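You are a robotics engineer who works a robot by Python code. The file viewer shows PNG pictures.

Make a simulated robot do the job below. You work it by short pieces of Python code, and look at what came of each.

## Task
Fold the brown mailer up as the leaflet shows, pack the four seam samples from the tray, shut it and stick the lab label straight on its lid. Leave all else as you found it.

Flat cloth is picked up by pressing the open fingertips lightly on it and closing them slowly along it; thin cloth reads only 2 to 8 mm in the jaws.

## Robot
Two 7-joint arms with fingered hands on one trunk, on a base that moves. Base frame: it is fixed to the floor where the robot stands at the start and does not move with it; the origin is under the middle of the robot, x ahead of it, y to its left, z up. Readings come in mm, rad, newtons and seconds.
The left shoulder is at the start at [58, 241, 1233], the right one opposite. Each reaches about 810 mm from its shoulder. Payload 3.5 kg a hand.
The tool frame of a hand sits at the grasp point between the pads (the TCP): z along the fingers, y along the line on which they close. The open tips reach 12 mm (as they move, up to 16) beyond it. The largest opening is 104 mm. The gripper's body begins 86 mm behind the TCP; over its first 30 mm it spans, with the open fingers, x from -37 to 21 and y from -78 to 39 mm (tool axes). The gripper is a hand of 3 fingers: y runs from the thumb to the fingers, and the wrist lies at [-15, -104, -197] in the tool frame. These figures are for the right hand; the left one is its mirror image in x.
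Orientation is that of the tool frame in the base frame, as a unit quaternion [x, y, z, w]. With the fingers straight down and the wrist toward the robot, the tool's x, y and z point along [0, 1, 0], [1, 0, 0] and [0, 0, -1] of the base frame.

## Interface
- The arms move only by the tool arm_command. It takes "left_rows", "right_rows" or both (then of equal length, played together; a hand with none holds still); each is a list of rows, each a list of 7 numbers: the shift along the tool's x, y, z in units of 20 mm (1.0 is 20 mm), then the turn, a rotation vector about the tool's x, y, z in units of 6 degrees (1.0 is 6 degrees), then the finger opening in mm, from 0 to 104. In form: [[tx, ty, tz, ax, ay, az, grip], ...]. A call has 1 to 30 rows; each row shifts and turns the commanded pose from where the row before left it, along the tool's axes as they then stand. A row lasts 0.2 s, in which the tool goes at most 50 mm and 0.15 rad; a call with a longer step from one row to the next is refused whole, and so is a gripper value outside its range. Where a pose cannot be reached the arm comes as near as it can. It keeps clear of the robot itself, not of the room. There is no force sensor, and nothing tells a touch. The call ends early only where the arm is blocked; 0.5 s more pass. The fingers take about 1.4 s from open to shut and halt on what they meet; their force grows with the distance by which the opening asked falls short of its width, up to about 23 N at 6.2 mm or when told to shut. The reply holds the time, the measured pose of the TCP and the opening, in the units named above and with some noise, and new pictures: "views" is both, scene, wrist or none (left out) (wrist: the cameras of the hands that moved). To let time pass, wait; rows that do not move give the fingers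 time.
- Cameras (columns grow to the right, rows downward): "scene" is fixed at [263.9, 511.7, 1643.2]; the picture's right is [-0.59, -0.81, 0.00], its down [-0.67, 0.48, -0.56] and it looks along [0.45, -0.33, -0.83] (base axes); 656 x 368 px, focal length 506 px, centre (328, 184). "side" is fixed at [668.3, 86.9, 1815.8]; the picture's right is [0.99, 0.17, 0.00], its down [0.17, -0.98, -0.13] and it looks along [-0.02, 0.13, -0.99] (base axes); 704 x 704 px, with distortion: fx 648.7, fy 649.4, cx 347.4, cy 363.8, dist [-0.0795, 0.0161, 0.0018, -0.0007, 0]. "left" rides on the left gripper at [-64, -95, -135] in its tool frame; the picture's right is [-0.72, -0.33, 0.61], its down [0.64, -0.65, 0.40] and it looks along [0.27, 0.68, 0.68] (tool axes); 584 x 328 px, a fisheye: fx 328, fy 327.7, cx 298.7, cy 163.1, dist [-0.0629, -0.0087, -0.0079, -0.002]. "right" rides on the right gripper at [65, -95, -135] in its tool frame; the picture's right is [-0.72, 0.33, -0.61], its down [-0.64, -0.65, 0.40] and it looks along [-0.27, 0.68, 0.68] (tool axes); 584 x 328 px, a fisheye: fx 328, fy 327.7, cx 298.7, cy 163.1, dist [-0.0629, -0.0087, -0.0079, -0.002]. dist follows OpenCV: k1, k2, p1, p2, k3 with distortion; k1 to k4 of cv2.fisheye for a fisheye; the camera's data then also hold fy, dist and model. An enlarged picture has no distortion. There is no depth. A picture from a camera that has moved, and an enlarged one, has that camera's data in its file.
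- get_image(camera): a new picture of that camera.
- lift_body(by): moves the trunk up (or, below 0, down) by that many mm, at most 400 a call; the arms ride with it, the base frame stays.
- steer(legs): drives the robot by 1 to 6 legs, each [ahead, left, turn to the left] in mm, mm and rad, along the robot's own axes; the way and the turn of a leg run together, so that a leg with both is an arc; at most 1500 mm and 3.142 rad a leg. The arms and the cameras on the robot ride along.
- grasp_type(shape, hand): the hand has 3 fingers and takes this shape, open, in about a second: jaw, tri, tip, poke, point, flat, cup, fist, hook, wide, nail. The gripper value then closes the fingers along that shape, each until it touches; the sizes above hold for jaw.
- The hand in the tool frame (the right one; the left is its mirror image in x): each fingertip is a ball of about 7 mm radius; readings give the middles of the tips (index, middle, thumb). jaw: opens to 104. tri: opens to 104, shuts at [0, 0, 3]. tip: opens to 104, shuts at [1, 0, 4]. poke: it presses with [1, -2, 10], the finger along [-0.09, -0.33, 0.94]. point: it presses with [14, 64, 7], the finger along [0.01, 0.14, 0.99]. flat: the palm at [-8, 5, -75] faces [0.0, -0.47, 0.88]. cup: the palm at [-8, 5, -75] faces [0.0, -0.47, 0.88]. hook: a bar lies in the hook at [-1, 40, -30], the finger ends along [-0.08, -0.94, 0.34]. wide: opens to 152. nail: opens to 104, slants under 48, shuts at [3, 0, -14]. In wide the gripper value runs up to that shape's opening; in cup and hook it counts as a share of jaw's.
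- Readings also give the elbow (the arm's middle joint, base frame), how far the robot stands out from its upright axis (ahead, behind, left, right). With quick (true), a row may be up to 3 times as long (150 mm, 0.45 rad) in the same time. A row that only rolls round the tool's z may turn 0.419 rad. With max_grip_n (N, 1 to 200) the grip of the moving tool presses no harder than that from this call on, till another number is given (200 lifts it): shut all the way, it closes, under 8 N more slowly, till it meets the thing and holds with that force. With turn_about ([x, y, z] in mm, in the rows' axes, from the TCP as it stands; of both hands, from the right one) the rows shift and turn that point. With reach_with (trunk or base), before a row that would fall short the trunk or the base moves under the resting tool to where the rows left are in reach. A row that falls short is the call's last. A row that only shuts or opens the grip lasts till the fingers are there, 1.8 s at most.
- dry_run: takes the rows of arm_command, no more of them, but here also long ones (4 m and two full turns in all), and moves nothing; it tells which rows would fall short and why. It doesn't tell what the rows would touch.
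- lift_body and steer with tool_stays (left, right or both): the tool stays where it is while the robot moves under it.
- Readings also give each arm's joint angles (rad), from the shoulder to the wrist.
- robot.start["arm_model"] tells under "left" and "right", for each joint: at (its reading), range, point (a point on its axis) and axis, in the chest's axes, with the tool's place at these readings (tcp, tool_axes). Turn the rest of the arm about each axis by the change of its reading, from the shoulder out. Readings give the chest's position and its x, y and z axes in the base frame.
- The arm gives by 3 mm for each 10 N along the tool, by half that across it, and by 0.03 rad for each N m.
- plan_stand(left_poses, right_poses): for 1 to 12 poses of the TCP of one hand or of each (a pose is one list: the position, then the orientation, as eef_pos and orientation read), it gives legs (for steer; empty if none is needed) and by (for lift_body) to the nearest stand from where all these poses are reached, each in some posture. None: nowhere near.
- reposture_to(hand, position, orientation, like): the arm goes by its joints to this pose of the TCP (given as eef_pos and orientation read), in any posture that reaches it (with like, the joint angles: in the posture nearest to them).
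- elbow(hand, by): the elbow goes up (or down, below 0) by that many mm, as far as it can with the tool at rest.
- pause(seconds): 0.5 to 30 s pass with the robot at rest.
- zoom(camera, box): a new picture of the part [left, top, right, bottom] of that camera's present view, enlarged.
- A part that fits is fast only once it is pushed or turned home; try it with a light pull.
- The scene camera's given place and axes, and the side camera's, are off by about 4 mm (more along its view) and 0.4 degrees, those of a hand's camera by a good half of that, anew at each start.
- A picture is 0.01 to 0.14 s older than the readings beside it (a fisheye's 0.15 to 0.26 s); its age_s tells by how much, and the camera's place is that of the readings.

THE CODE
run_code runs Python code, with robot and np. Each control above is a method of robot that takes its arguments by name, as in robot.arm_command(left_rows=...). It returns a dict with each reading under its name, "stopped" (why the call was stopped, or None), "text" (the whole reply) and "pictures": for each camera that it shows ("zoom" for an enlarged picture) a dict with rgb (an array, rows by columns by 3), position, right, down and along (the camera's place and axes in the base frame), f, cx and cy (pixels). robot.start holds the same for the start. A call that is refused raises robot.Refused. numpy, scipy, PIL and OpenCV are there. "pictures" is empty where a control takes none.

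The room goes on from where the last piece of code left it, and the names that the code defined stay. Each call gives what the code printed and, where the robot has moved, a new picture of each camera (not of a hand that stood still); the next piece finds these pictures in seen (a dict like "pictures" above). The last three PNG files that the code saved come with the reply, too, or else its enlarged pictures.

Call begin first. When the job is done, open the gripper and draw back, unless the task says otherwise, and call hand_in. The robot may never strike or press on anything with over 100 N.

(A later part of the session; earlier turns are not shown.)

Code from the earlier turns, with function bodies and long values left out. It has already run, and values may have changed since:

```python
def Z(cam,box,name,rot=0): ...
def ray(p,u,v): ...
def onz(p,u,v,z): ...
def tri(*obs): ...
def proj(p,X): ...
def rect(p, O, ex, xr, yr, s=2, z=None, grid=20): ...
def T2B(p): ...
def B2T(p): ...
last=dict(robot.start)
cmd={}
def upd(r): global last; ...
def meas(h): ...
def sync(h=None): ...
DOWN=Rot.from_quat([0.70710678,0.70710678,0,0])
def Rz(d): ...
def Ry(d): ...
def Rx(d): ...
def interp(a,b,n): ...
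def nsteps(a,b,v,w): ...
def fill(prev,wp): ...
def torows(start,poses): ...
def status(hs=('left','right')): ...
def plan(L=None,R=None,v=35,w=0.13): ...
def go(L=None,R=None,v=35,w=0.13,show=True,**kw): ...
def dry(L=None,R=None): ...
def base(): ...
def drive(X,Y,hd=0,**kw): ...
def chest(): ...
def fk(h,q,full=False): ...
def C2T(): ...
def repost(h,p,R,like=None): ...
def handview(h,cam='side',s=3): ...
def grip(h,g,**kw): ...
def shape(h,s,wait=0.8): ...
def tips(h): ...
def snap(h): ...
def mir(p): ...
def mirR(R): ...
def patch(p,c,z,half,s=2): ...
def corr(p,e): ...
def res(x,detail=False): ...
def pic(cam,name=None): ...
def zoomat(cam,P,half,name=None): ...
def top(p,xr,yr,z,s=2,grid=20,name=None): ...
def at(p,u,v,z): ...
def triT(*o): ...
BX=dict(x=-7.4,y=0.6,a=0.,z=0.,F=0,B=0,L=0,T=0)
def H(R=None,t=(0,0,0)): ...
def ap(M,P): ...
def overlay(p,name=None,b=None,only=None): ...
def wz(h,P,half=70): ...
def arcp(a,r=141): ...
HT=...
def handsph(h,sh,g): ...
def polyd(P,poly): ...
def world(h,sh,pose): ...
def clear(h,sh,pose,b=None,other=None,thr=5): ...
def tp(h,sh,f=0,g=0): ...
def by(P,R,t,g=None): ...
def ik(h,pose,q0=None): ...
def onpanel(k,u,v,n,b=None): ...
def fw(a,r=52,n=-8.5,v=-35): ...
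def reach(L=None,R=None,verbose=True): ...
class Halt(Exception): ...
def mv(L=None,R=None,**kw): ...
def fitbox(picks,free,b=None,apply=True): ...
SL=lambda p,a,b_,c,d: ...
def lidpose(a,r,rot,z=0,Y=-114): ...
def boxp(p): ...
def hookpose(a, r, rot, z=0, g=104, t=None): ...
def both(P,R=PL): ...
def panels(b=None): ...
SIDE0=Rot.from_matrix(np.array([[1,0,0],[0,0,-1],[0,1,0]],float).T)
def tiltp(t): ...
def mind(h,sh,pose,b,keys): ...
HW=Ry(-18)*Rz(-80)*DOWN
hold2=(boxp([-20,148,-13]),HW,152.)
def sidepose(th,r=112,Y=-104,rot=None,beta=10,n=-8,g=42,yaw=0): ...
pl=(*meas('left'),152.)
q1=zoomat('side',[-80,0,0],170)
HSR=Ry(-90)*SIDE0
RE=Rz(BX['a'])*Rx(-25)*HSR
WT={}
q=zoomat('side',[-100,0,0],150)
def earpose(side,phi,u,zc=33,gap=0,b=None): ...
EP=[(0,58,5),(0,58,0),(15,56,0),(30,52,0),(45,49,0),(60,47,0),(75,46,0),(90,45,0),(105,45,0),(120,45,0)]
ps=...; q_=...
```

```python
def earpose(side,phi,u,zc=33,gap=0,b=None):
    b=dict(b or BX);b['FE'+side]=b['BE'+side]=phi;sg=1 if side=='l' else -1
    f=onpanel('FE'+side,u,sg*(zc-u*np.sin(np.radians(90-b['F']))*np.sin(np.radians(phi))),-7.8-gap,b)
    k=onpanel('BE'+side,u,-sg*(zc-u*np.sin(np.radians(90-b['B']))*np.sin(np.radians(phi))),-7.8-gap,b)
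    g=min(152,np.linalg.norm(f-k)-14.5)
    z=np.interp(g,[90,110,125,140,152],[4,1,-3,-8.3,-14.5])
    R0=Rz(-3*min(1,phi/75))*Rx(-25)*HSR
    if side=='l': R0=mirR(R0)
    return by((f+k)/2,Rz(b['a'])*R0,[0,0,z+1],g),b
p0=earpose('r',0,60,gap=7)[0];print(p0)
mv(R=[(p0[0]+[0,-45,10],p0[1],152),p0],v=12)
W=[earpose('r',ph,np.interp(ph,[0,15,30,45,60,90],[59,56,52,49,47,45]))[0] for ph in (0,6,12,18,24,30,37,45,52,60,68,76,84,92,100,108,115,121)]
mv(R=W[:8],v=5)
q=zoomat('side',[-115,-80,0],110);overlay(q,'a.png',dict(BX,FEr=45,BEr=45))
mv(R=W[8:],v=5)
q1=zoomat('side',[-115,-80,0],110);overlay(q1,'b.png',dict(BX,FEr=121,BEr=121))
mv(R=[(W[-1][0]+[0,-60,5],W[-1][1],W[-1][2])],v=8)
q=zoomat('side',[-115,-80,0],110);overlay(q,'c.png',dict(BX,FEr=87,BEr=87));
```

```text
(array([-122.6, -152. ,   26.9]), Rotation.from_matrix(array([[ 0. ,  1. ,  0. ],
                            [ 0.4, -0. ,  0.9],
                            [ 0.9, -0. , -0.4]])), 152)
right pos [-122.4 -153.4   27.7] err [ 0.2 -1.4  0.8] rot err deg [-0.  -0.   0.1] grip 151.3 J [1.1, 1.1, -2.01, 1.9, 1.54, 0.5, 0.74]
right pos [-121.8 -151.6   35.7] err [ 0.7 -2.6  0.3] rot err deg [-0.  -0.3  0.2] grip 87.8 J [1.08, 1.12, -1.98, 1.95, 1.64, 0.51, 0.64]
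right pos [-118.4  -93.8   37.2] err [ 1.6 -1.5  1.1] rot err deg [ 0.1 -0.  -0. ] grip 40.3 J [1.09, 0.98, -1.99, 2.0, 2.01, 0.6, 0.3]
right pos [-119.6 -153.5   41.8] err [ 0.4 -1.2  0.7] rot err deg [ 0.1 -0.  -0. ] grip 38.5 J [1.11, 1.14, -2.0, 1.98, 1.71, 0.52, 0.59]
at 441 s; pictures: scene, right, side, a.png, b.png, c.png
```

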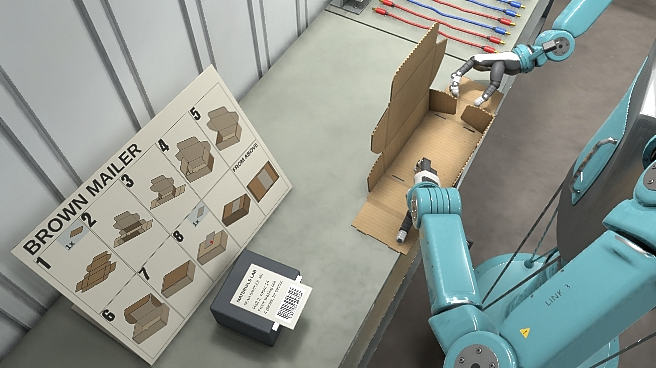

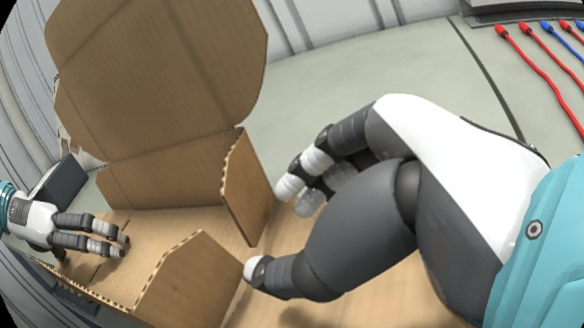

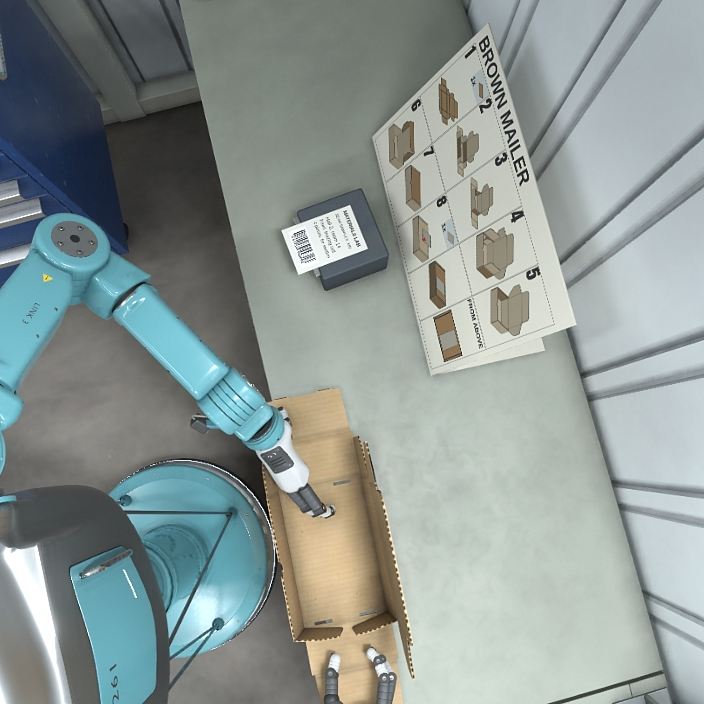

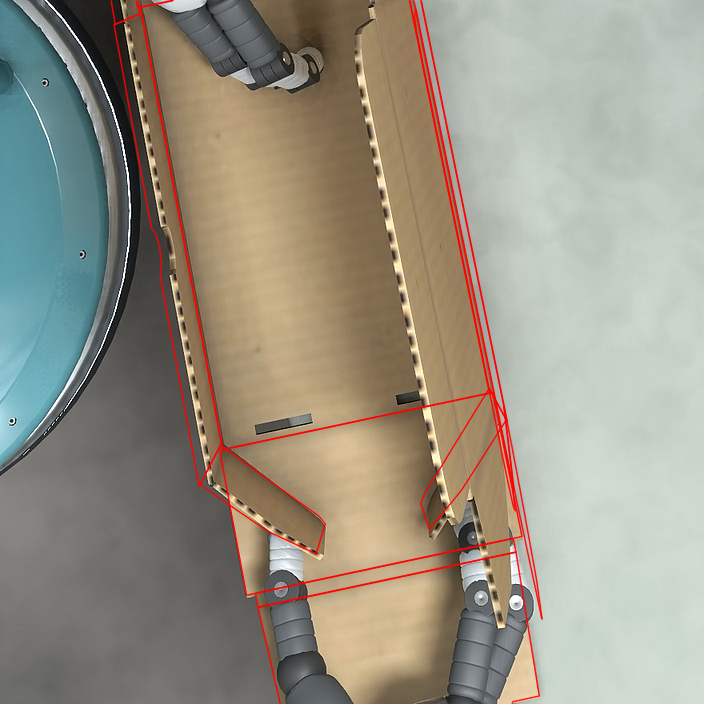

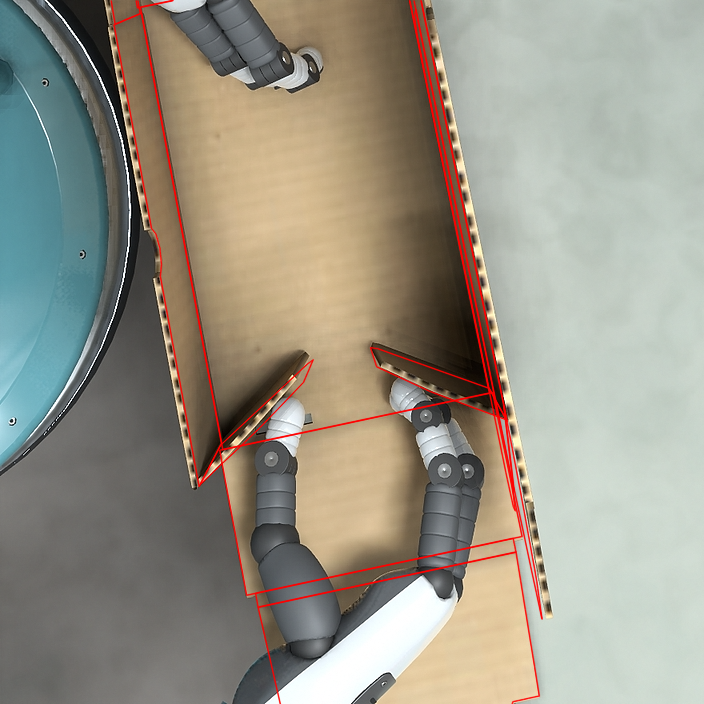

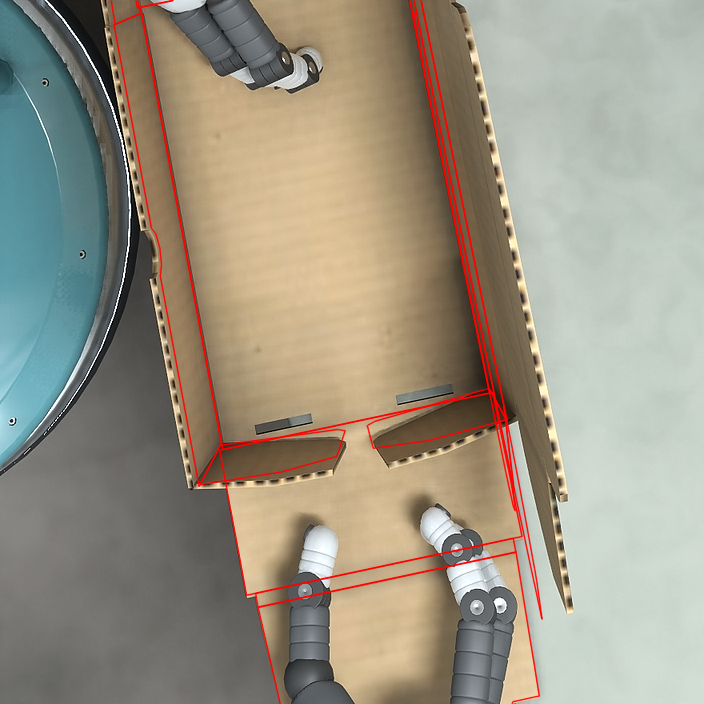

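```python
BX.update(FEr=80,BEr=80)
fitbox([(q,'F',(68,105.5),(192,488)),(q,'FEr',(62,-49),(333,473)),(q,'FEr',(62,-7),(346,445)),(q,'BEr',(62,49),(390,466)),(q,'BEr',(62,7),(372,444)),(q,'B',(68,-105.5),(515,419)),(q,'LFr',(58.5,102),(570,611))],['F','B','L','FEr','BEr'])
upd(robot.pause(seconds=10))
q=zoomat('side',[-115,-80,0],110);overlay(q,'c.png');
```

```text
{'F': 82.9, 'B': 82.0, 'L': 5.9, 'FEr': 81.2, 'BEr': 79.3} res [ 0. -1. -0. -0. -1.  0. -3.  0.  2.  0.  2. -1.  0.  1.]
at 451 s; pictures: scene, side, c.png
```

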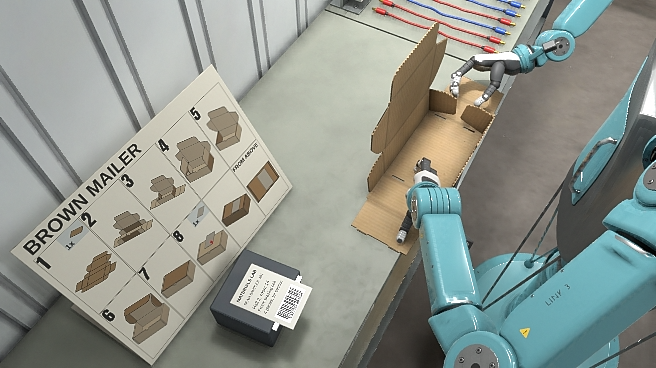

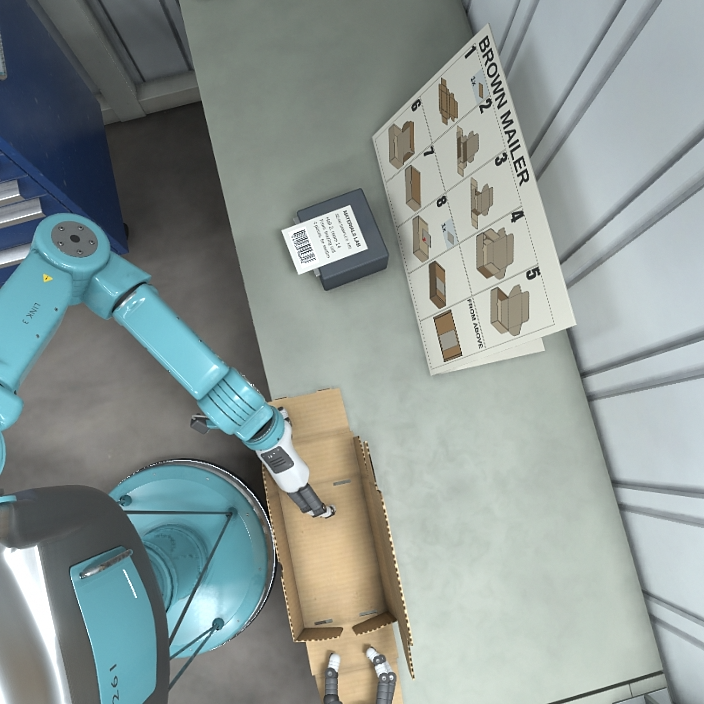

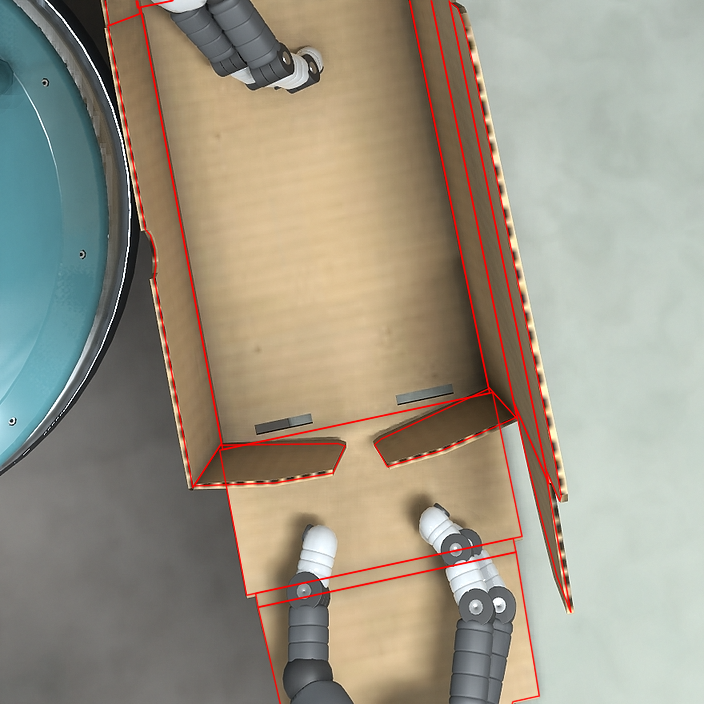

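```python
mv(R=[(cmd['right'][0]+[0,-30,60],None),(boxp([0,-170,150]),Rz(85)*DOWN)],v=25)
shape('right','jaw',0.3)
holdR=(boxp([2,-42,1]),Rz(BX['a']+90)*DOWN,70.)
print(clear('right','jaw',(holdR[0]+[0,0,12],holdR[1],70),other=('wide',pl),thr=12))
mv(L=[(hold2[0]+[0,0,25],HW),(boxp([0,165,60]),Ry(-10)*Rz(-85)*DOWN),(boxp([0,190,130]),None)],v=15)
mv(R=[(boxp([2,-42,140]),holdR[1],70),(boxp([2,-42,25]),holdR[1])],v=25)
mv(R=[holdR],v=6)
p0=earpose('l',0,60,gap=7)[0];print(p0[0],p0[2])
mv(L=[(boxp([0,240,100]),p0[1],152),(p0[0]+[0,45,10],p0[1],152)],v=25)
q=zoomat('side',[-115,40,0],140);overlay(q,'a.png');
```

```text
right pos [-123.2 -168.6  151.2] err [0.  0.2 1.2] rot err deg [ 0.4  0.  -0.1] grip 38.5 J [2.36, 0.83, -2.58, 2.12, -0.74, 0.44, 2.13]
Traceback (most recent call last):
  File "code65", line 3, in <module>
    shape('right','jaw',0.3)
    ~~~~~^^^^^^^^^^^^^^^^^^^
  File "code15", line 4, in shape
    if wait: upd(robot.pause(seconds=wait))
                 ~~~~~~~~~~~^^^^^^^^^^^^^^
Refused: 0.3 is not a number from 0.5 to 30
at 457 s; pictures: scene, right, side
```

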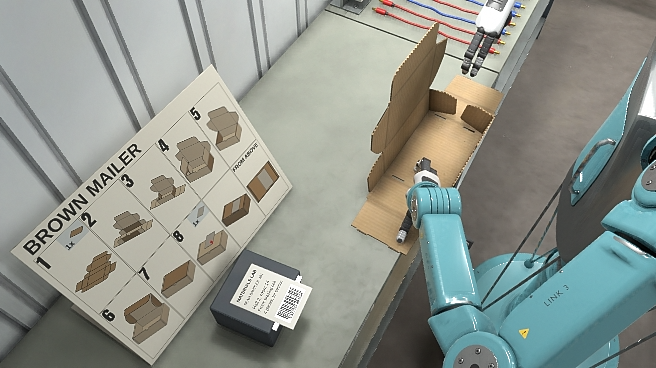

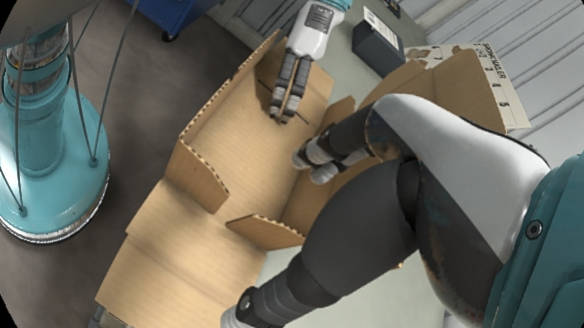

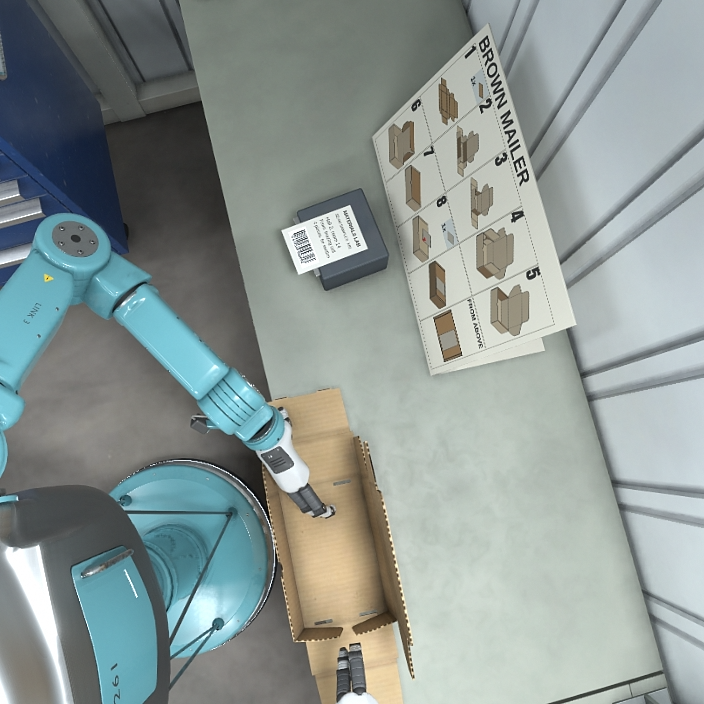

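```python
NAT=[1.15,0.9,-1.3,2.0,1.6,-0.95,-0.6]
mv(R=[([-80,-330,200],Rz(70)*DOWN)],v=30)
repost('right',[-80,-330,200],Rz(70)*DOWN,NAT)
holdR=(boxp([2,-42,1]),Rz(BX['a']+90)*DOWN,70.)
print(clear('right','jaw',(holdR[0]+[0,0,12],holdR[1],70),other=('wide',pl),thr=12))
mv(L=[(hold2[0]+[0,0,25],HW),(boxp([0,165,60]),Ry(-10)*Rz(-85)*DOWN),(boxp([0,190,130]),None)],v=15)
mv(R=[(boxp([2,-42,140]),holdR[1],70),(boxp([2,-42,25]),holdR[1])],v=25)
mv(R=[holdR],v=6)
p0=earpose('l',0,60,gap=7)[0];print(p0[0],p0[2])
mv(L=[(boxp([0,240,100]),p0[1],152),(p0[0]+[0,45,10],p0[1],152)],v=25)
q=zoomat('side',[-115,40,0],140);overlay(q,'a.png');
```

```text
right pos [ -80.2 -330.1  200.7] err [-0.2 -0.1  0.7] rot err deg [ 0.2 -0.1  0. ] grip 103.0 J [2.28, 1.35, -2.21, 1.86, -0.97, 1.02, 2.21]
right pos [ -80.7 -331.2  199.4] err [-0.7 -1.2 -0.6] rot err deg [-0.  -0.1 -0.1] grip 103.0 J [1.19, 1.36, -0.95, 1.86, 1.95, -1.23, -0.8]
base-M3 0.4; table-M3 2.0
left pos [-104.3  190.6  130.1] err [ 1.9 -0.3  0.1] rot err deg [-0.1  0.1 -0.2] grip 151.6 J [1.0, 1.13, -0.97, 2.16, 1.54, -1.03, -0.68]
right pos [-114.4  -40.6   25. ] err [0.8 0.4 0. ] rot err deg [-0.1 -0.2 -0.1] grip 73.1 J [1.03, 0.61, -1.32, 1.84, 1.25, -0.96, -0.44]
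right pos [-114.9  -37.9   13.9] err [ 0.3  3.  12.9] rot err deg [ 0.4 -0.3 -0.1] grip 69.2 J [1.02, 0.6, -1.33, 1.81, 1.25, -0.93, -0.46]
[-107.7  154.2   25.9] 152
left pos [-107.   199.4   36.1] err [0.8 0.2 0.2] rot err deg [-0.  -0.1 -0.1] grip 151.6 J [0.08, 1.0, -0.52, 1.77, 2.4, -0.43, -0.42]
at 476 s; pictures: scene, right, left, side, a.png
```

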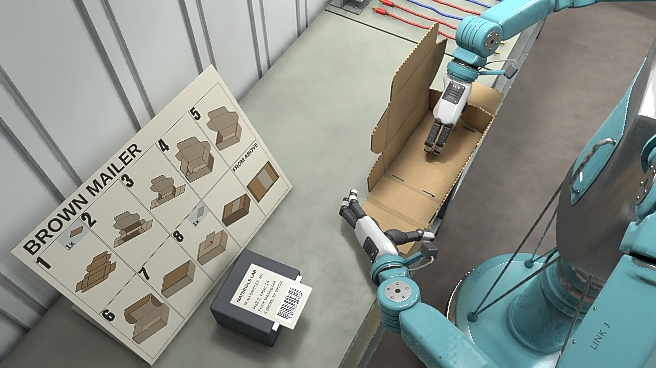

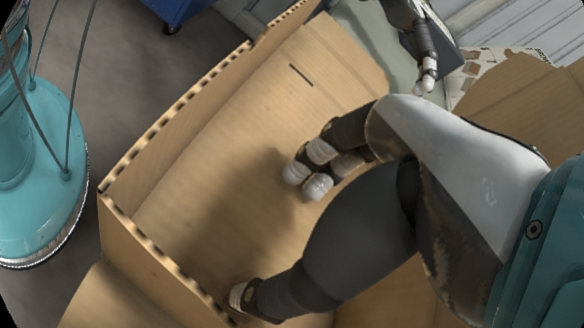

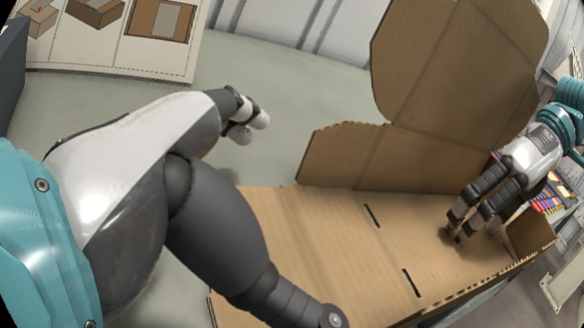

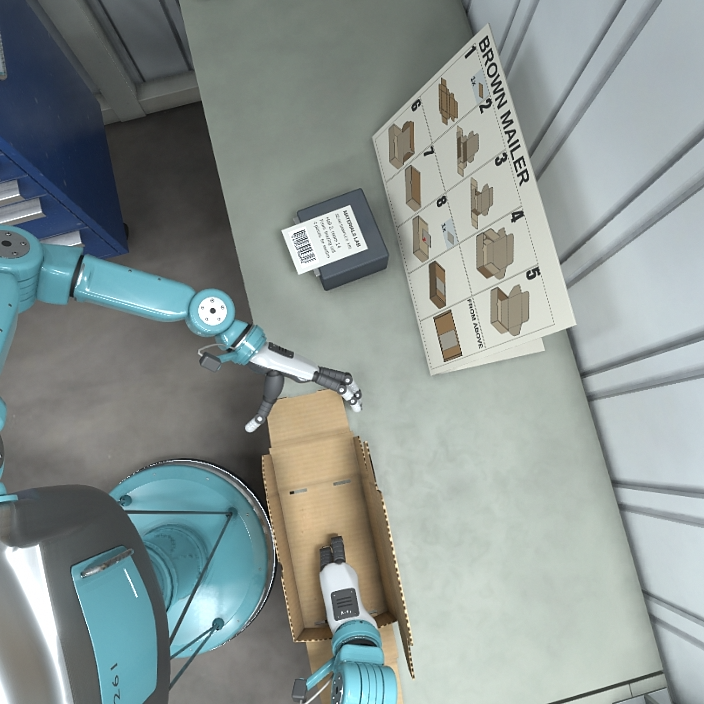

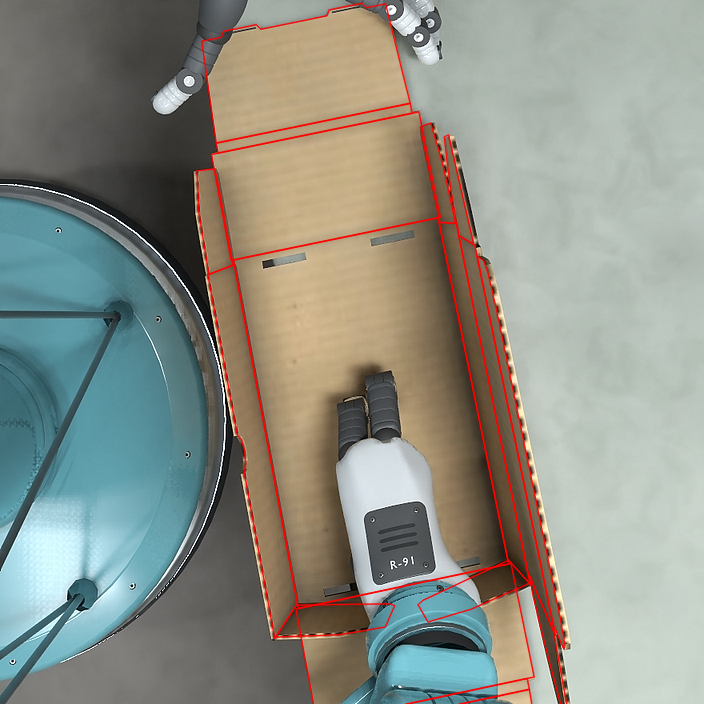

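```python
mv(L=[p0],v=8)
W=[earpose('l',ph,np.interp(ph,[0,15,30,45,60,90],[59,56,52,49,47,45]))[0] for ph in (0,6,12,18,24,30,37,45,52,60,68,76,84,92,100,108,116,124)]
mv(L=W[:8],v=5)
q=zoomat('side',[-115,80,0],110);overlay(q,'a.png',dict(BX,FEl=45,BEl=45))
mv(L=W[8:],v=5)
q1=zoomat('side',[-115,80,0],110);overlay(q1,'b.png',dict(BX,FEl=124,BEl=124))
mv(L=[(W[-1][0]+[0,65,5],W[-1][1],W[-1][2])],v=8)
BX.update(FEl=83,BEl=83)
q=zoomat('side',[-115,80,0],110);overlay(q,'c.png');
```

```text
left pos [-106.4  154.8   26.5] err [1.3 0.6 0.6] rot err deg [-0.1 -0.1 -0.2] grip 151.6 J [0.16, 0.94, -0.66, 1.79, 2.29, -0.31, -0.34]
left pos [-104.7  151.8   37.5] err [3.4 0.7 2.6] rot err deg [-0.3  0.  -0.1] grip 136.7 J [0.17, 0.97, -0.69, 1.85, 2.27, -0.23, -0.29]
left pos [-108.4   98.6   37.9] err [2.5 6.3 1.7] rot err deg [ 0.1 -0.3  0.2] grip 123.5 J [0.43, 0.98, -1.08, 1.93, 2.21, 0.06, -0.17]
left pos [-109.2  158.    42.5] err [1.7 0.6 1.3] rot err deg [-0.1 -0.3 -0. ] grip 89.8 J [0.1, 0.99, -0.62, 1.89, 2.23, -0.22, -0.25]
at 487 s; pictures: scene, left, side, a.png, b.png, c.png
```

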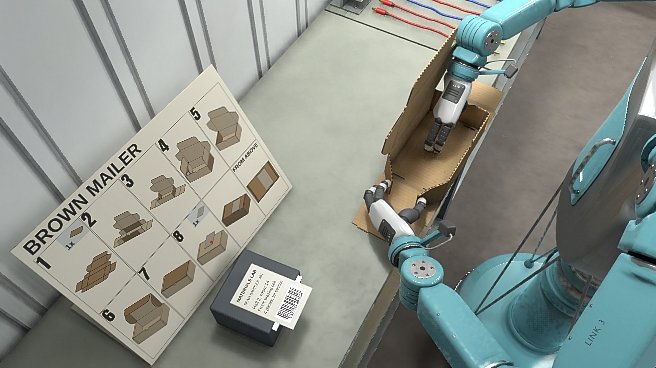

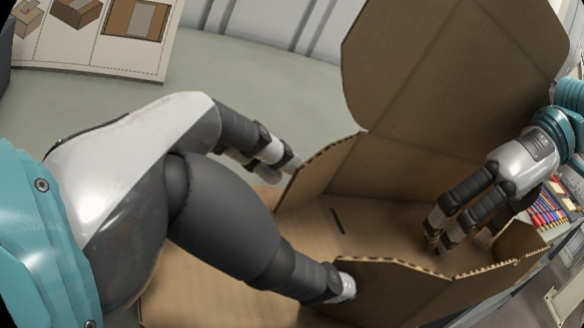

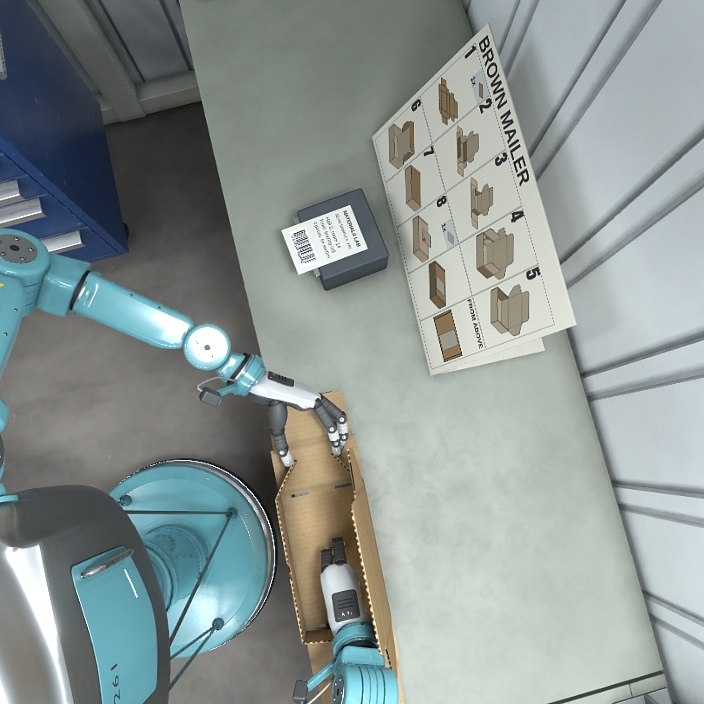

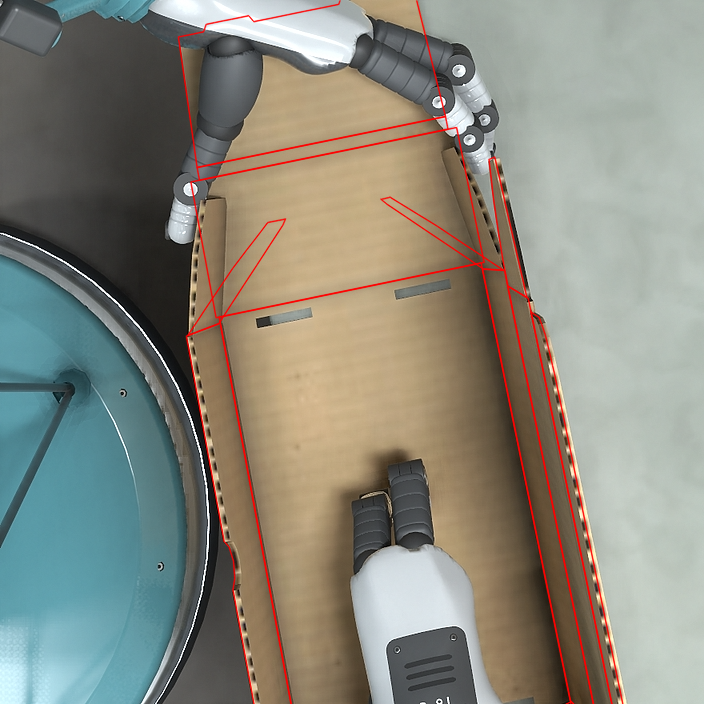

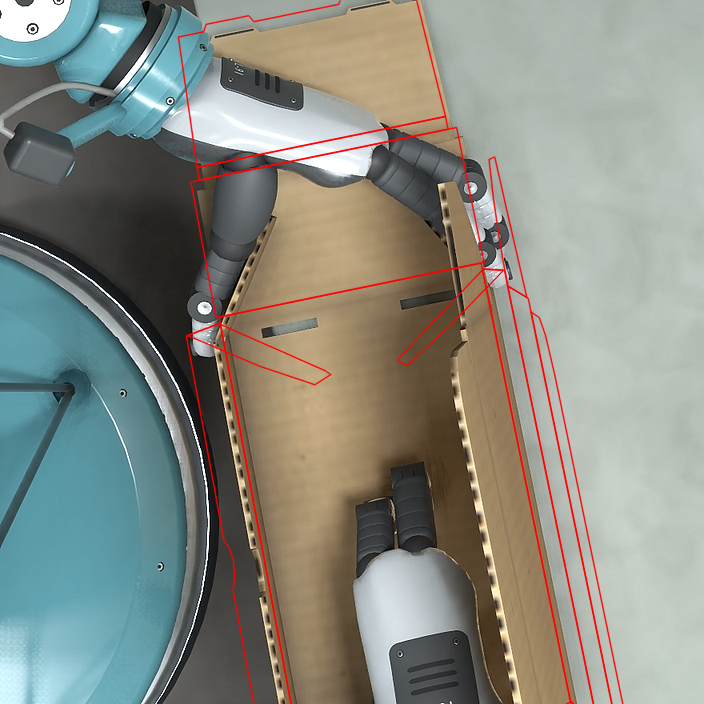

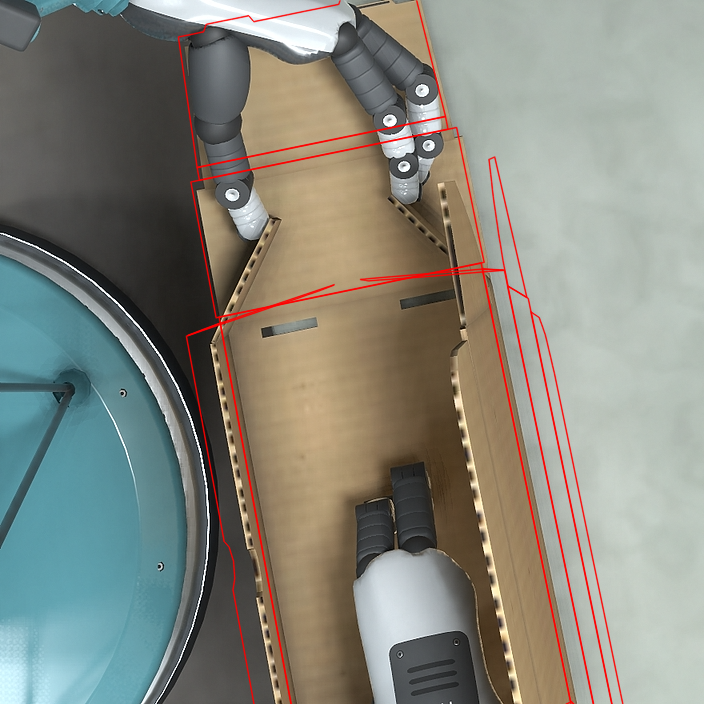

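```python
print(last['left_fingertips'])
upd(robot.pause(seconds=1));print(last['left_grip_width'],last['left_fingertips'])
grip('left',125)
mv(L=[(cmd['left'][0]+[0,35,5],None,125)],v=10)
BX.update(FEl=10,BEl=15,F=87,B=87)
q=zoomat('side',[-115,0,0],150);overlay(q,'c.png');
```

```text
[[-5.2, 50.8, 5.0], [10.2, 54.8, 3.7], [-1.0, -46.2, 4.4]]
83.0 [[-6.0, 45.2, 4.7], [10.7, 47.4, 4.9], [0.8, -43.1, 3.8]]
left pos [-109.8  193.    47.3] err [1.1 0.7 1.1] rot err deg [-0.1 -0.3 -0. ] grip 125.0 J [0.02, 1.02, -0.49, 1.85, 2.37, -0.32, -0.38]
at 491 s; pictures: scene, left, side, c.png
```

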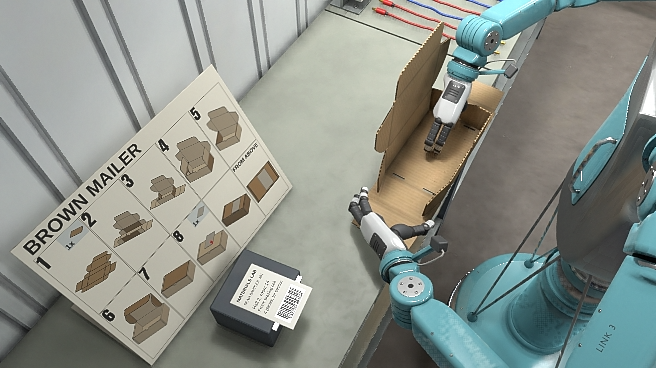

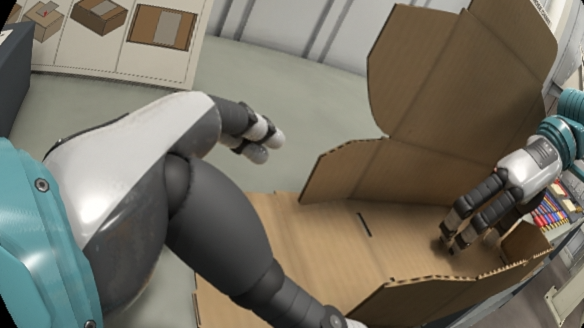

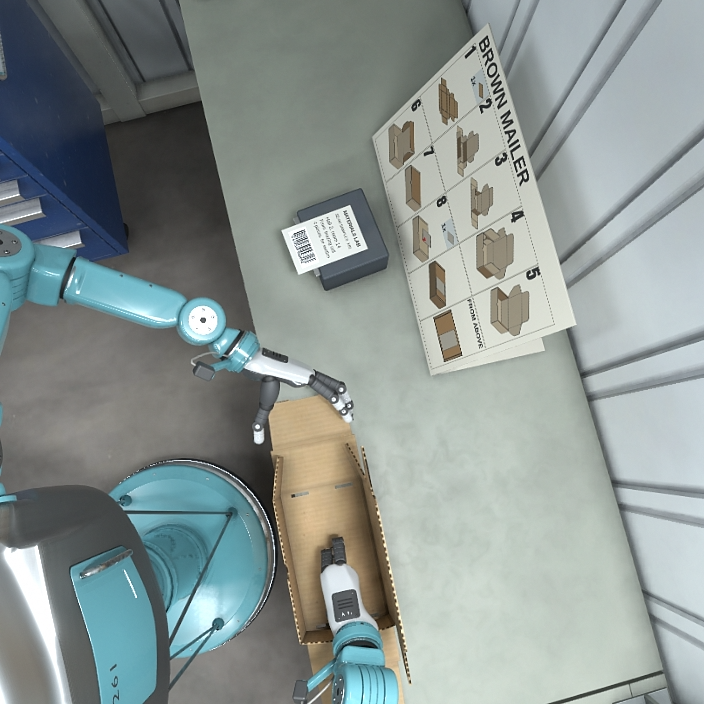

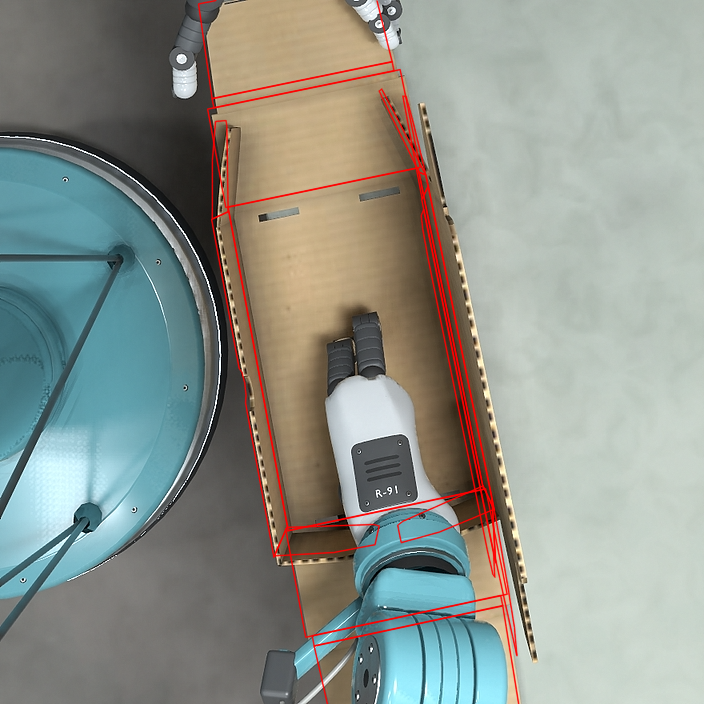

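```python
fitbox(SL(q,(279,214),(380,194),None,None)+[(q,'F',(68,105.5),(280,562)),(q,'F',(68,-105.5),(217,223)),(q,'FEl',(62,49),(231,128)),(q,'BEl',(62,-49),(381,91)),(q,'LFr',(58.5,102),(535,660)),(q,'LFl',(58.5,-102),(421,105)),(q,'B',(68,-105.5),(498,520))],['x','y','a','F','B','L','FEl','BEl'])
def stepwait(h,W,tol=3.5,maxw=8,v=6):
    for w in W:
        go(**{h[0].upper():[w]},v=v,show=False)
        for i in range(maxw):
            if last[h+'_grip_width']-w[2]<tol: break
            upd(robot.pause(seconds=0.5))
        else:
            print('fingers stay at',last[h+'_grip_width'],'for',w[2]);return False
    status([h]);return True
bw=dict(BX,F=87,B=87)
p0=earpose('l',12,57,gap=3,b=bw)[0]
mv(L=[(p0[0]+[0,30,5],p0[1],p0[2])],v=10);upd(robot.pause(seconds=0.5));mv(L=[p0],v=8)
W=[earpose('l',ph,np.interp(ph,[0,15,30,45,60,90],[59,56,52,49,47,45]),b=bw)[0] for ph in (18,24,30,37,45,52,60,68,76,88,100,108,116,124)]
if stepwait('left',W[:9]):
    q=zoomat('side',[-115,80,0],110);overlay(q,'a.png',dict(BX,FEl=76,BEl=76))
```

```text
{'x': -113.2, 'y': -4.0, 'a': -2.8, 'F': 87.9, 'B': 88.1, 'L': -0.0, 'FEl': 16.1, 'BEl': 16.6} res [ 0. -1. -1. -2. -0.  2.  1.  2.  0. -0.  2.  6.  0.  1. -0. -4. -1. -2.]
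left pos [-102.8  188.3   41.5] err [ 2.4 -0.5  3.5] rot err deg [-0.3  0.1 -0.1] grip 120.0 J [0.09, 0.98, -0.53, 1.78, 2.35, -0.4, -0.37]
left pos [-104.   159.    34.7] err [1.2 0.2 1.7] rot err deg [-0.3  0.   0. ] grip 120.0 J [0.15, 0.95, -0.64, 1.81, 2.28, -0.31, -0.31]
left pos [-107.2  127.    36.4] err [-0.   2.5  0.6] rot err deg [ 0.3 -0.  -0.1] grip 31.6 J [0.26, 0.97, -0.84, 1.89, 2.18, -0.1, -0.18]
at 504 s; pictures: scene, left, side, a.png
```

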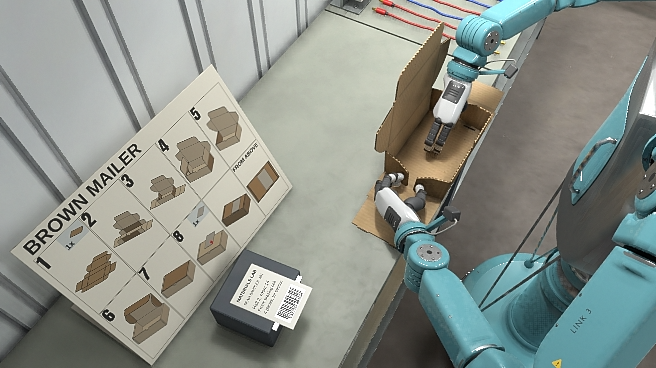

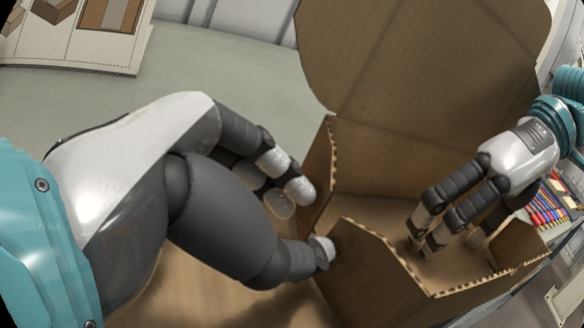

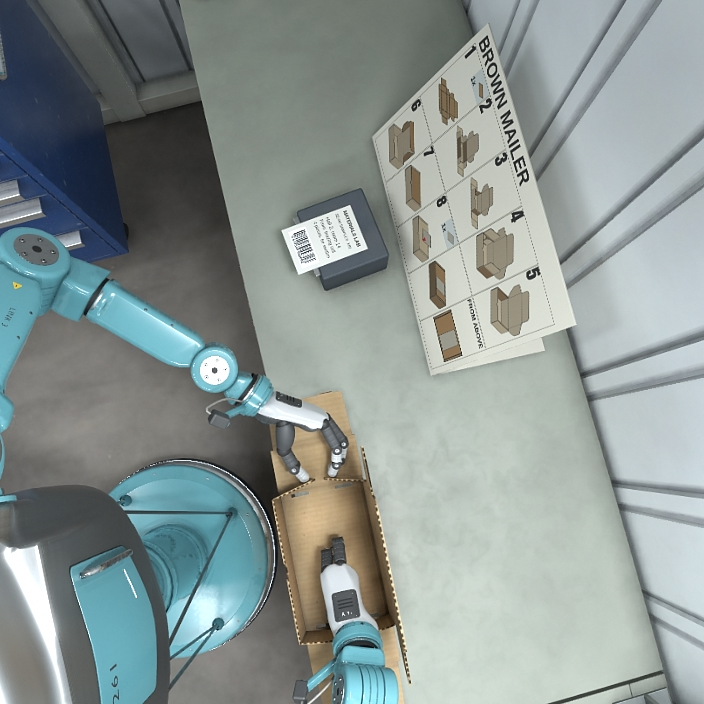

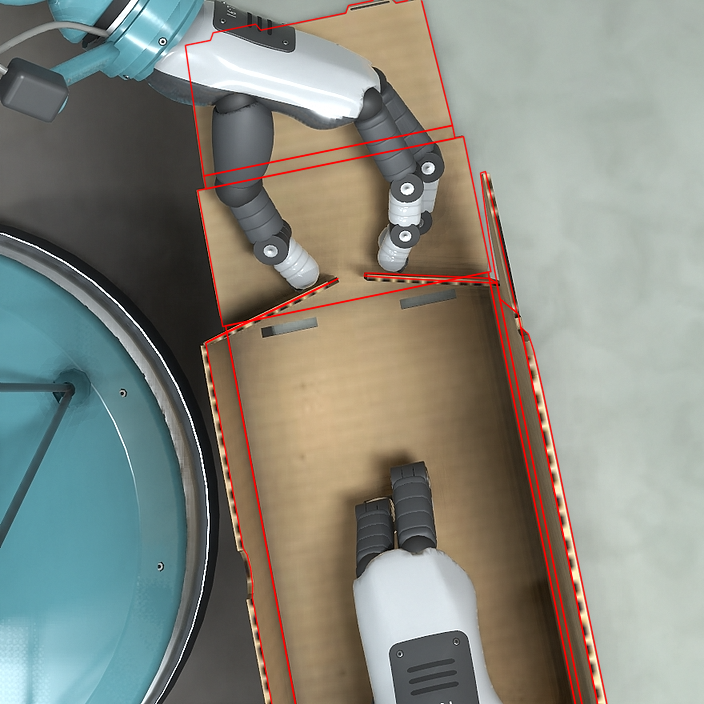

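```python
W=[earpose('l',ph,45,b=dict(BX,F=85,B=85))[0] for ph in (88,100,110,118,126)]
mv(L=[(w[0],w[1],36) for w in W],v=5)
q1=zoomat('side',[-115,80,0],110);overlay(q1,'b.png',dict(BX,FEl=126,BEl=126))
mv(L=[(W[-1][0]+[0,65,5],W[-1][1],36)],v=8)
BX.update(FEl=83,BEl=83)
q=zoomat('side',[-115,0,0],150);overlay(q,'c.png');
```

```text
left pos [-107.3   86.9   37.6] err [1.7 1.1 1.4] rot err deg [ 0.3 -0.  -0.1] grip 35.1 J [0.5, 0.96, -1.17, 1.92, 2.2, 0.1, -0.14]
left pos [-107.8  150.7   43.2] err [ 1.3 -0.1  2. ] rot err deg [ 0.3 -0.  -0.1] grip 36.6 J [0.14, 0.99, -0.67, 1.9, 2.18, -0.19, -0.19]
at 509 s; pictures: scene, left, side, b.png, c.png
```

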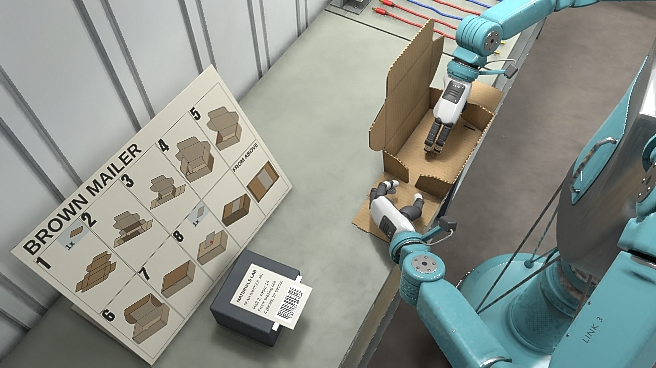

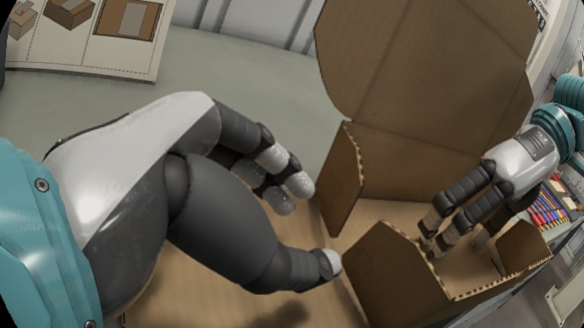

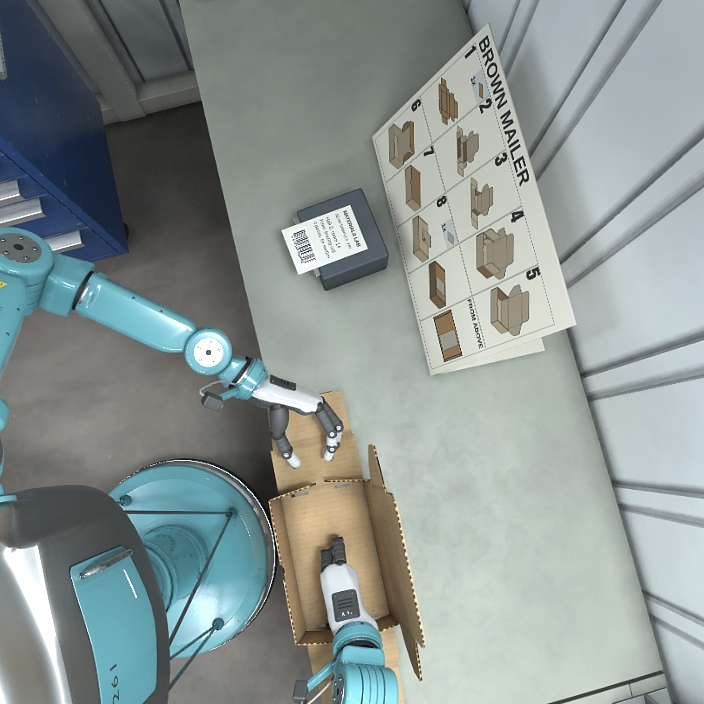

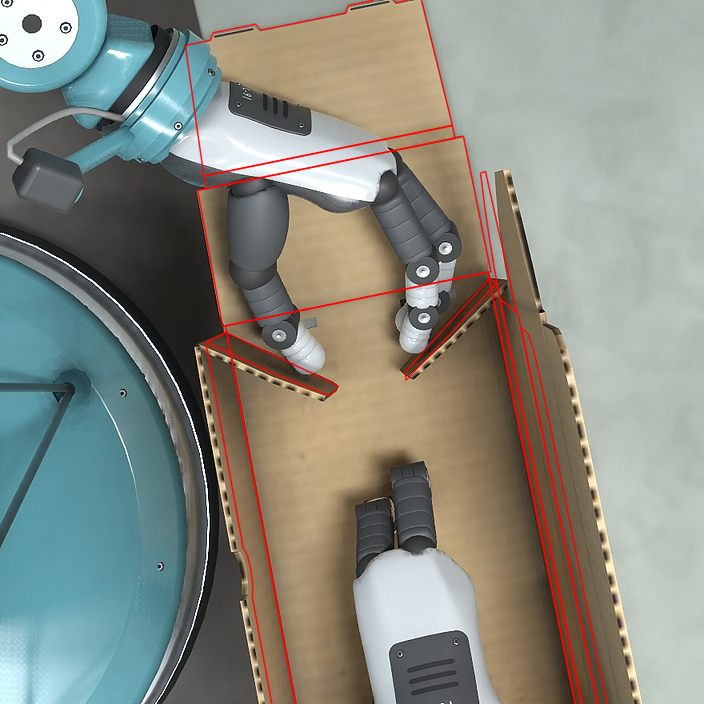

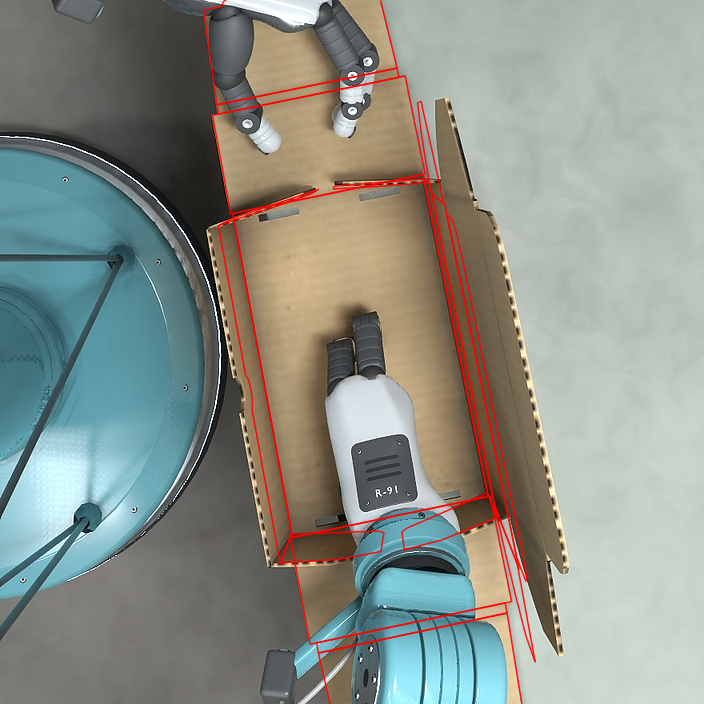

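```python
BX.update(F=82,B=82,L=0)
fitbox([(q,'F',(68,105.5),(270,565)),(q,'F',(68,-105.5),(209,230)),(q,'FEl',(62,49),(316,189)),(q,'BEl',(62,-49),(335,183)),(q,'LFr',(58.5,102),(561,655)),(q,'LFl',(58.5,-102),(444,99)),(q,'B',(68,-105.5),(509,517)),(q,'B',(68,105.5),(441,181))],['F','B','L','FEl','BEl'])
def touch(h,sh,R,g,t,key,u,v,b,keys=None,pen=0,side=-1):
    keys=keys or [key];n=side*60.
    for i in range(80):
        ps=by(onpanel(key,u,v,n,b),R,t,g);d=mind(h,sh,ps,b,keys)+pen
        if d<0.1: break
        n-=side*min(d,8)*0.9
    return ps,n
tL=np.array([-13.2,63.3,0.])
RA=Rz(-40)*Ry(-42)*DOWN
hR=('jaw',(*meas('right'),70.))
q_=None;WA=[]
for S,ph,key,u,v in ((0,0,'Sl',54,60),(10,0,'Sl',54,59),(25,0,'Sl',54,57),(40,0,'Sl',54,55),(55,0,'Sl',54,53),(70,0,'Sl',54,50),(82,0,'Sl',54,48),(90,0,'Sl',54,46)):
    b=dict(BX,Sl=S,Pl=ph/2,Il=ph/2);ps,n=touch('left','point',RA,104,tL,key,u,v,b,['Sl','Pl','Il']);WA.append(ps)
    q_,e=ik('left',ps,q_);print(S,ph,round(n,1),ps[0],clear('left','point',ps,b,hR,thr=6),np.round(q_,1),round(e,1))
```

```text
{'F': 83.5, 'B': 82.2, 'L': 1.7, 'FEl': 80.3, 'BEl': 80.4} res [  2.   0.   1.  -3. -12.   1.   6.  -0.  -1.   0.   1.  -3.  -1.  -2.  -2.  -1.]
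0 0 -20.8 [-192.7  201.6  -62.4] Sl-I2 0.0; Pl-I2 3.6 [ 0.1  1.1 -1.1  1.8  1.   0.7 -0.3] 0.1
10 0 -19.3 [-191.6  204.1  -51.2] Sl-I2 0.0; Pl-I2 2.7; Il-I2 4.9; table-I3 5.3 [ 0.1  1.1 -1.1  1.8  1.   0.6 -0.4] 0.0
25 0 -16.2 [-189.7  203.2  -33.4] Sl-I2 0.1; Pl-I2 1.7; Il-I2 3.2 [ 0.   1.1 -1.1  1.9  1.   0.6 -0.4] 0.0
40 0 -11.8 [-188.   196.3  -15.9] Sl-I2 0.1; Pl-I2 0.2; Il-I2 1.5 [ 0.   1.2 -1.   2.   1.1  0.6 -0.5] 0.0
55 0 -8.3 [-186.5  185.    -2.1] Sl-I2 0.0; Pl-I2 0.1; Il-I2 1.7 [ 0.   1.2 -1.   2.   1.2  0.5 -0.6] 0.0
70 0 -8.0 [-184.1  173.2    6.4] Sl-I3 0.0; Pl-I2 3.4; Il-I2 5.8 [-0.   1.2 -1.   2.1  1.3  0.5 -0.6] 0.0
82 0 -8.1 [-182.6  162.5   10.8] Sl-I3 0.0; Pl-I3 5.6 [-0.   1.1 -1.   2.1  1.3  0.5 -0.7] 0.0
90 0 -8.1 [-181.   155.    12.4] FEl-I3 -1.6; Sl-I3 0.0 [-0.   1.1 -1.   2.1  1.4  0.5 -0.8] 0.0
at 509 s; pictures: none, as the robot has not moved
```

```python
mv(L=[(boxp([-10,230,90]),None),([-190,260,90],RA)],v=25)
shape('left','point',1.0);tL=np.array(last['left_fingertips'][0]);print(tL)
def sidewall(h,side,R,t,spec,pen=0):
    out=[];sg=1 if side=='l' else -1
    for S,ph,key,u,v in spec:
        b=dict(BX,**{'S'+side:S,'P'+side:ph/2,'I'+side:ph/2})
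        out.append(touch(h,'point',R,104,t,key+side,u,sg*v,b,[k+side for k in 'SPI'],pen)[0])
    return out
SPA=[(0,0,'S',54,60),(10,0,'S',54,59),(25,0,'S',54,57),(40,0,'S',54,55),(55,0,'S',54,53),(70,0,'S',54,50),(82,0,'S',54,48),(90,0,'S',54,46)]
WA=sidewall('left','l',RA,tL,SPA)
p=WA[0][0]
mv(L=[(p+[-40,20,70],RA),(p+[-35,0,-5],RA),(p+[0,0,-5],RA)],v=20)
mv(L=WA[:4],v=6)
q=zoomat('side',[-115,80,0],120);overlay(q,'a.png',dict(BX,Sl=40));
```

```text
left pos [-190.1  260.1   92.2] err [-0.1  0.1  2.2] rot err deg [ 0.2 -0.3 -0.2] grip 36.6 J [-0.71, 0.6, 0.38, 2.23, 2.07, -0.6, -1.49]
[-14.1  61.3   0.1]
left pos [-189.5  201.   -66.5] err [ 1.5 -0.4  2.3] rot err deg [ 0.1 -0.1 -0.3] grip 0.0 J [-0.44, 0.28, 0.1, 1.72, 2.04, -0.76, -1.96]
left pos [-185.5  197.2  -13.6] err [0.7 0.3 1.8] rot err deg [ 0.1 -0.  -0.2] grip 0.0 J [-0.51, 0.36, 0.09, 1.95, 1.96, -0.64, -1.76]
at 520 s; pictures: scene, left, side, a.png
```

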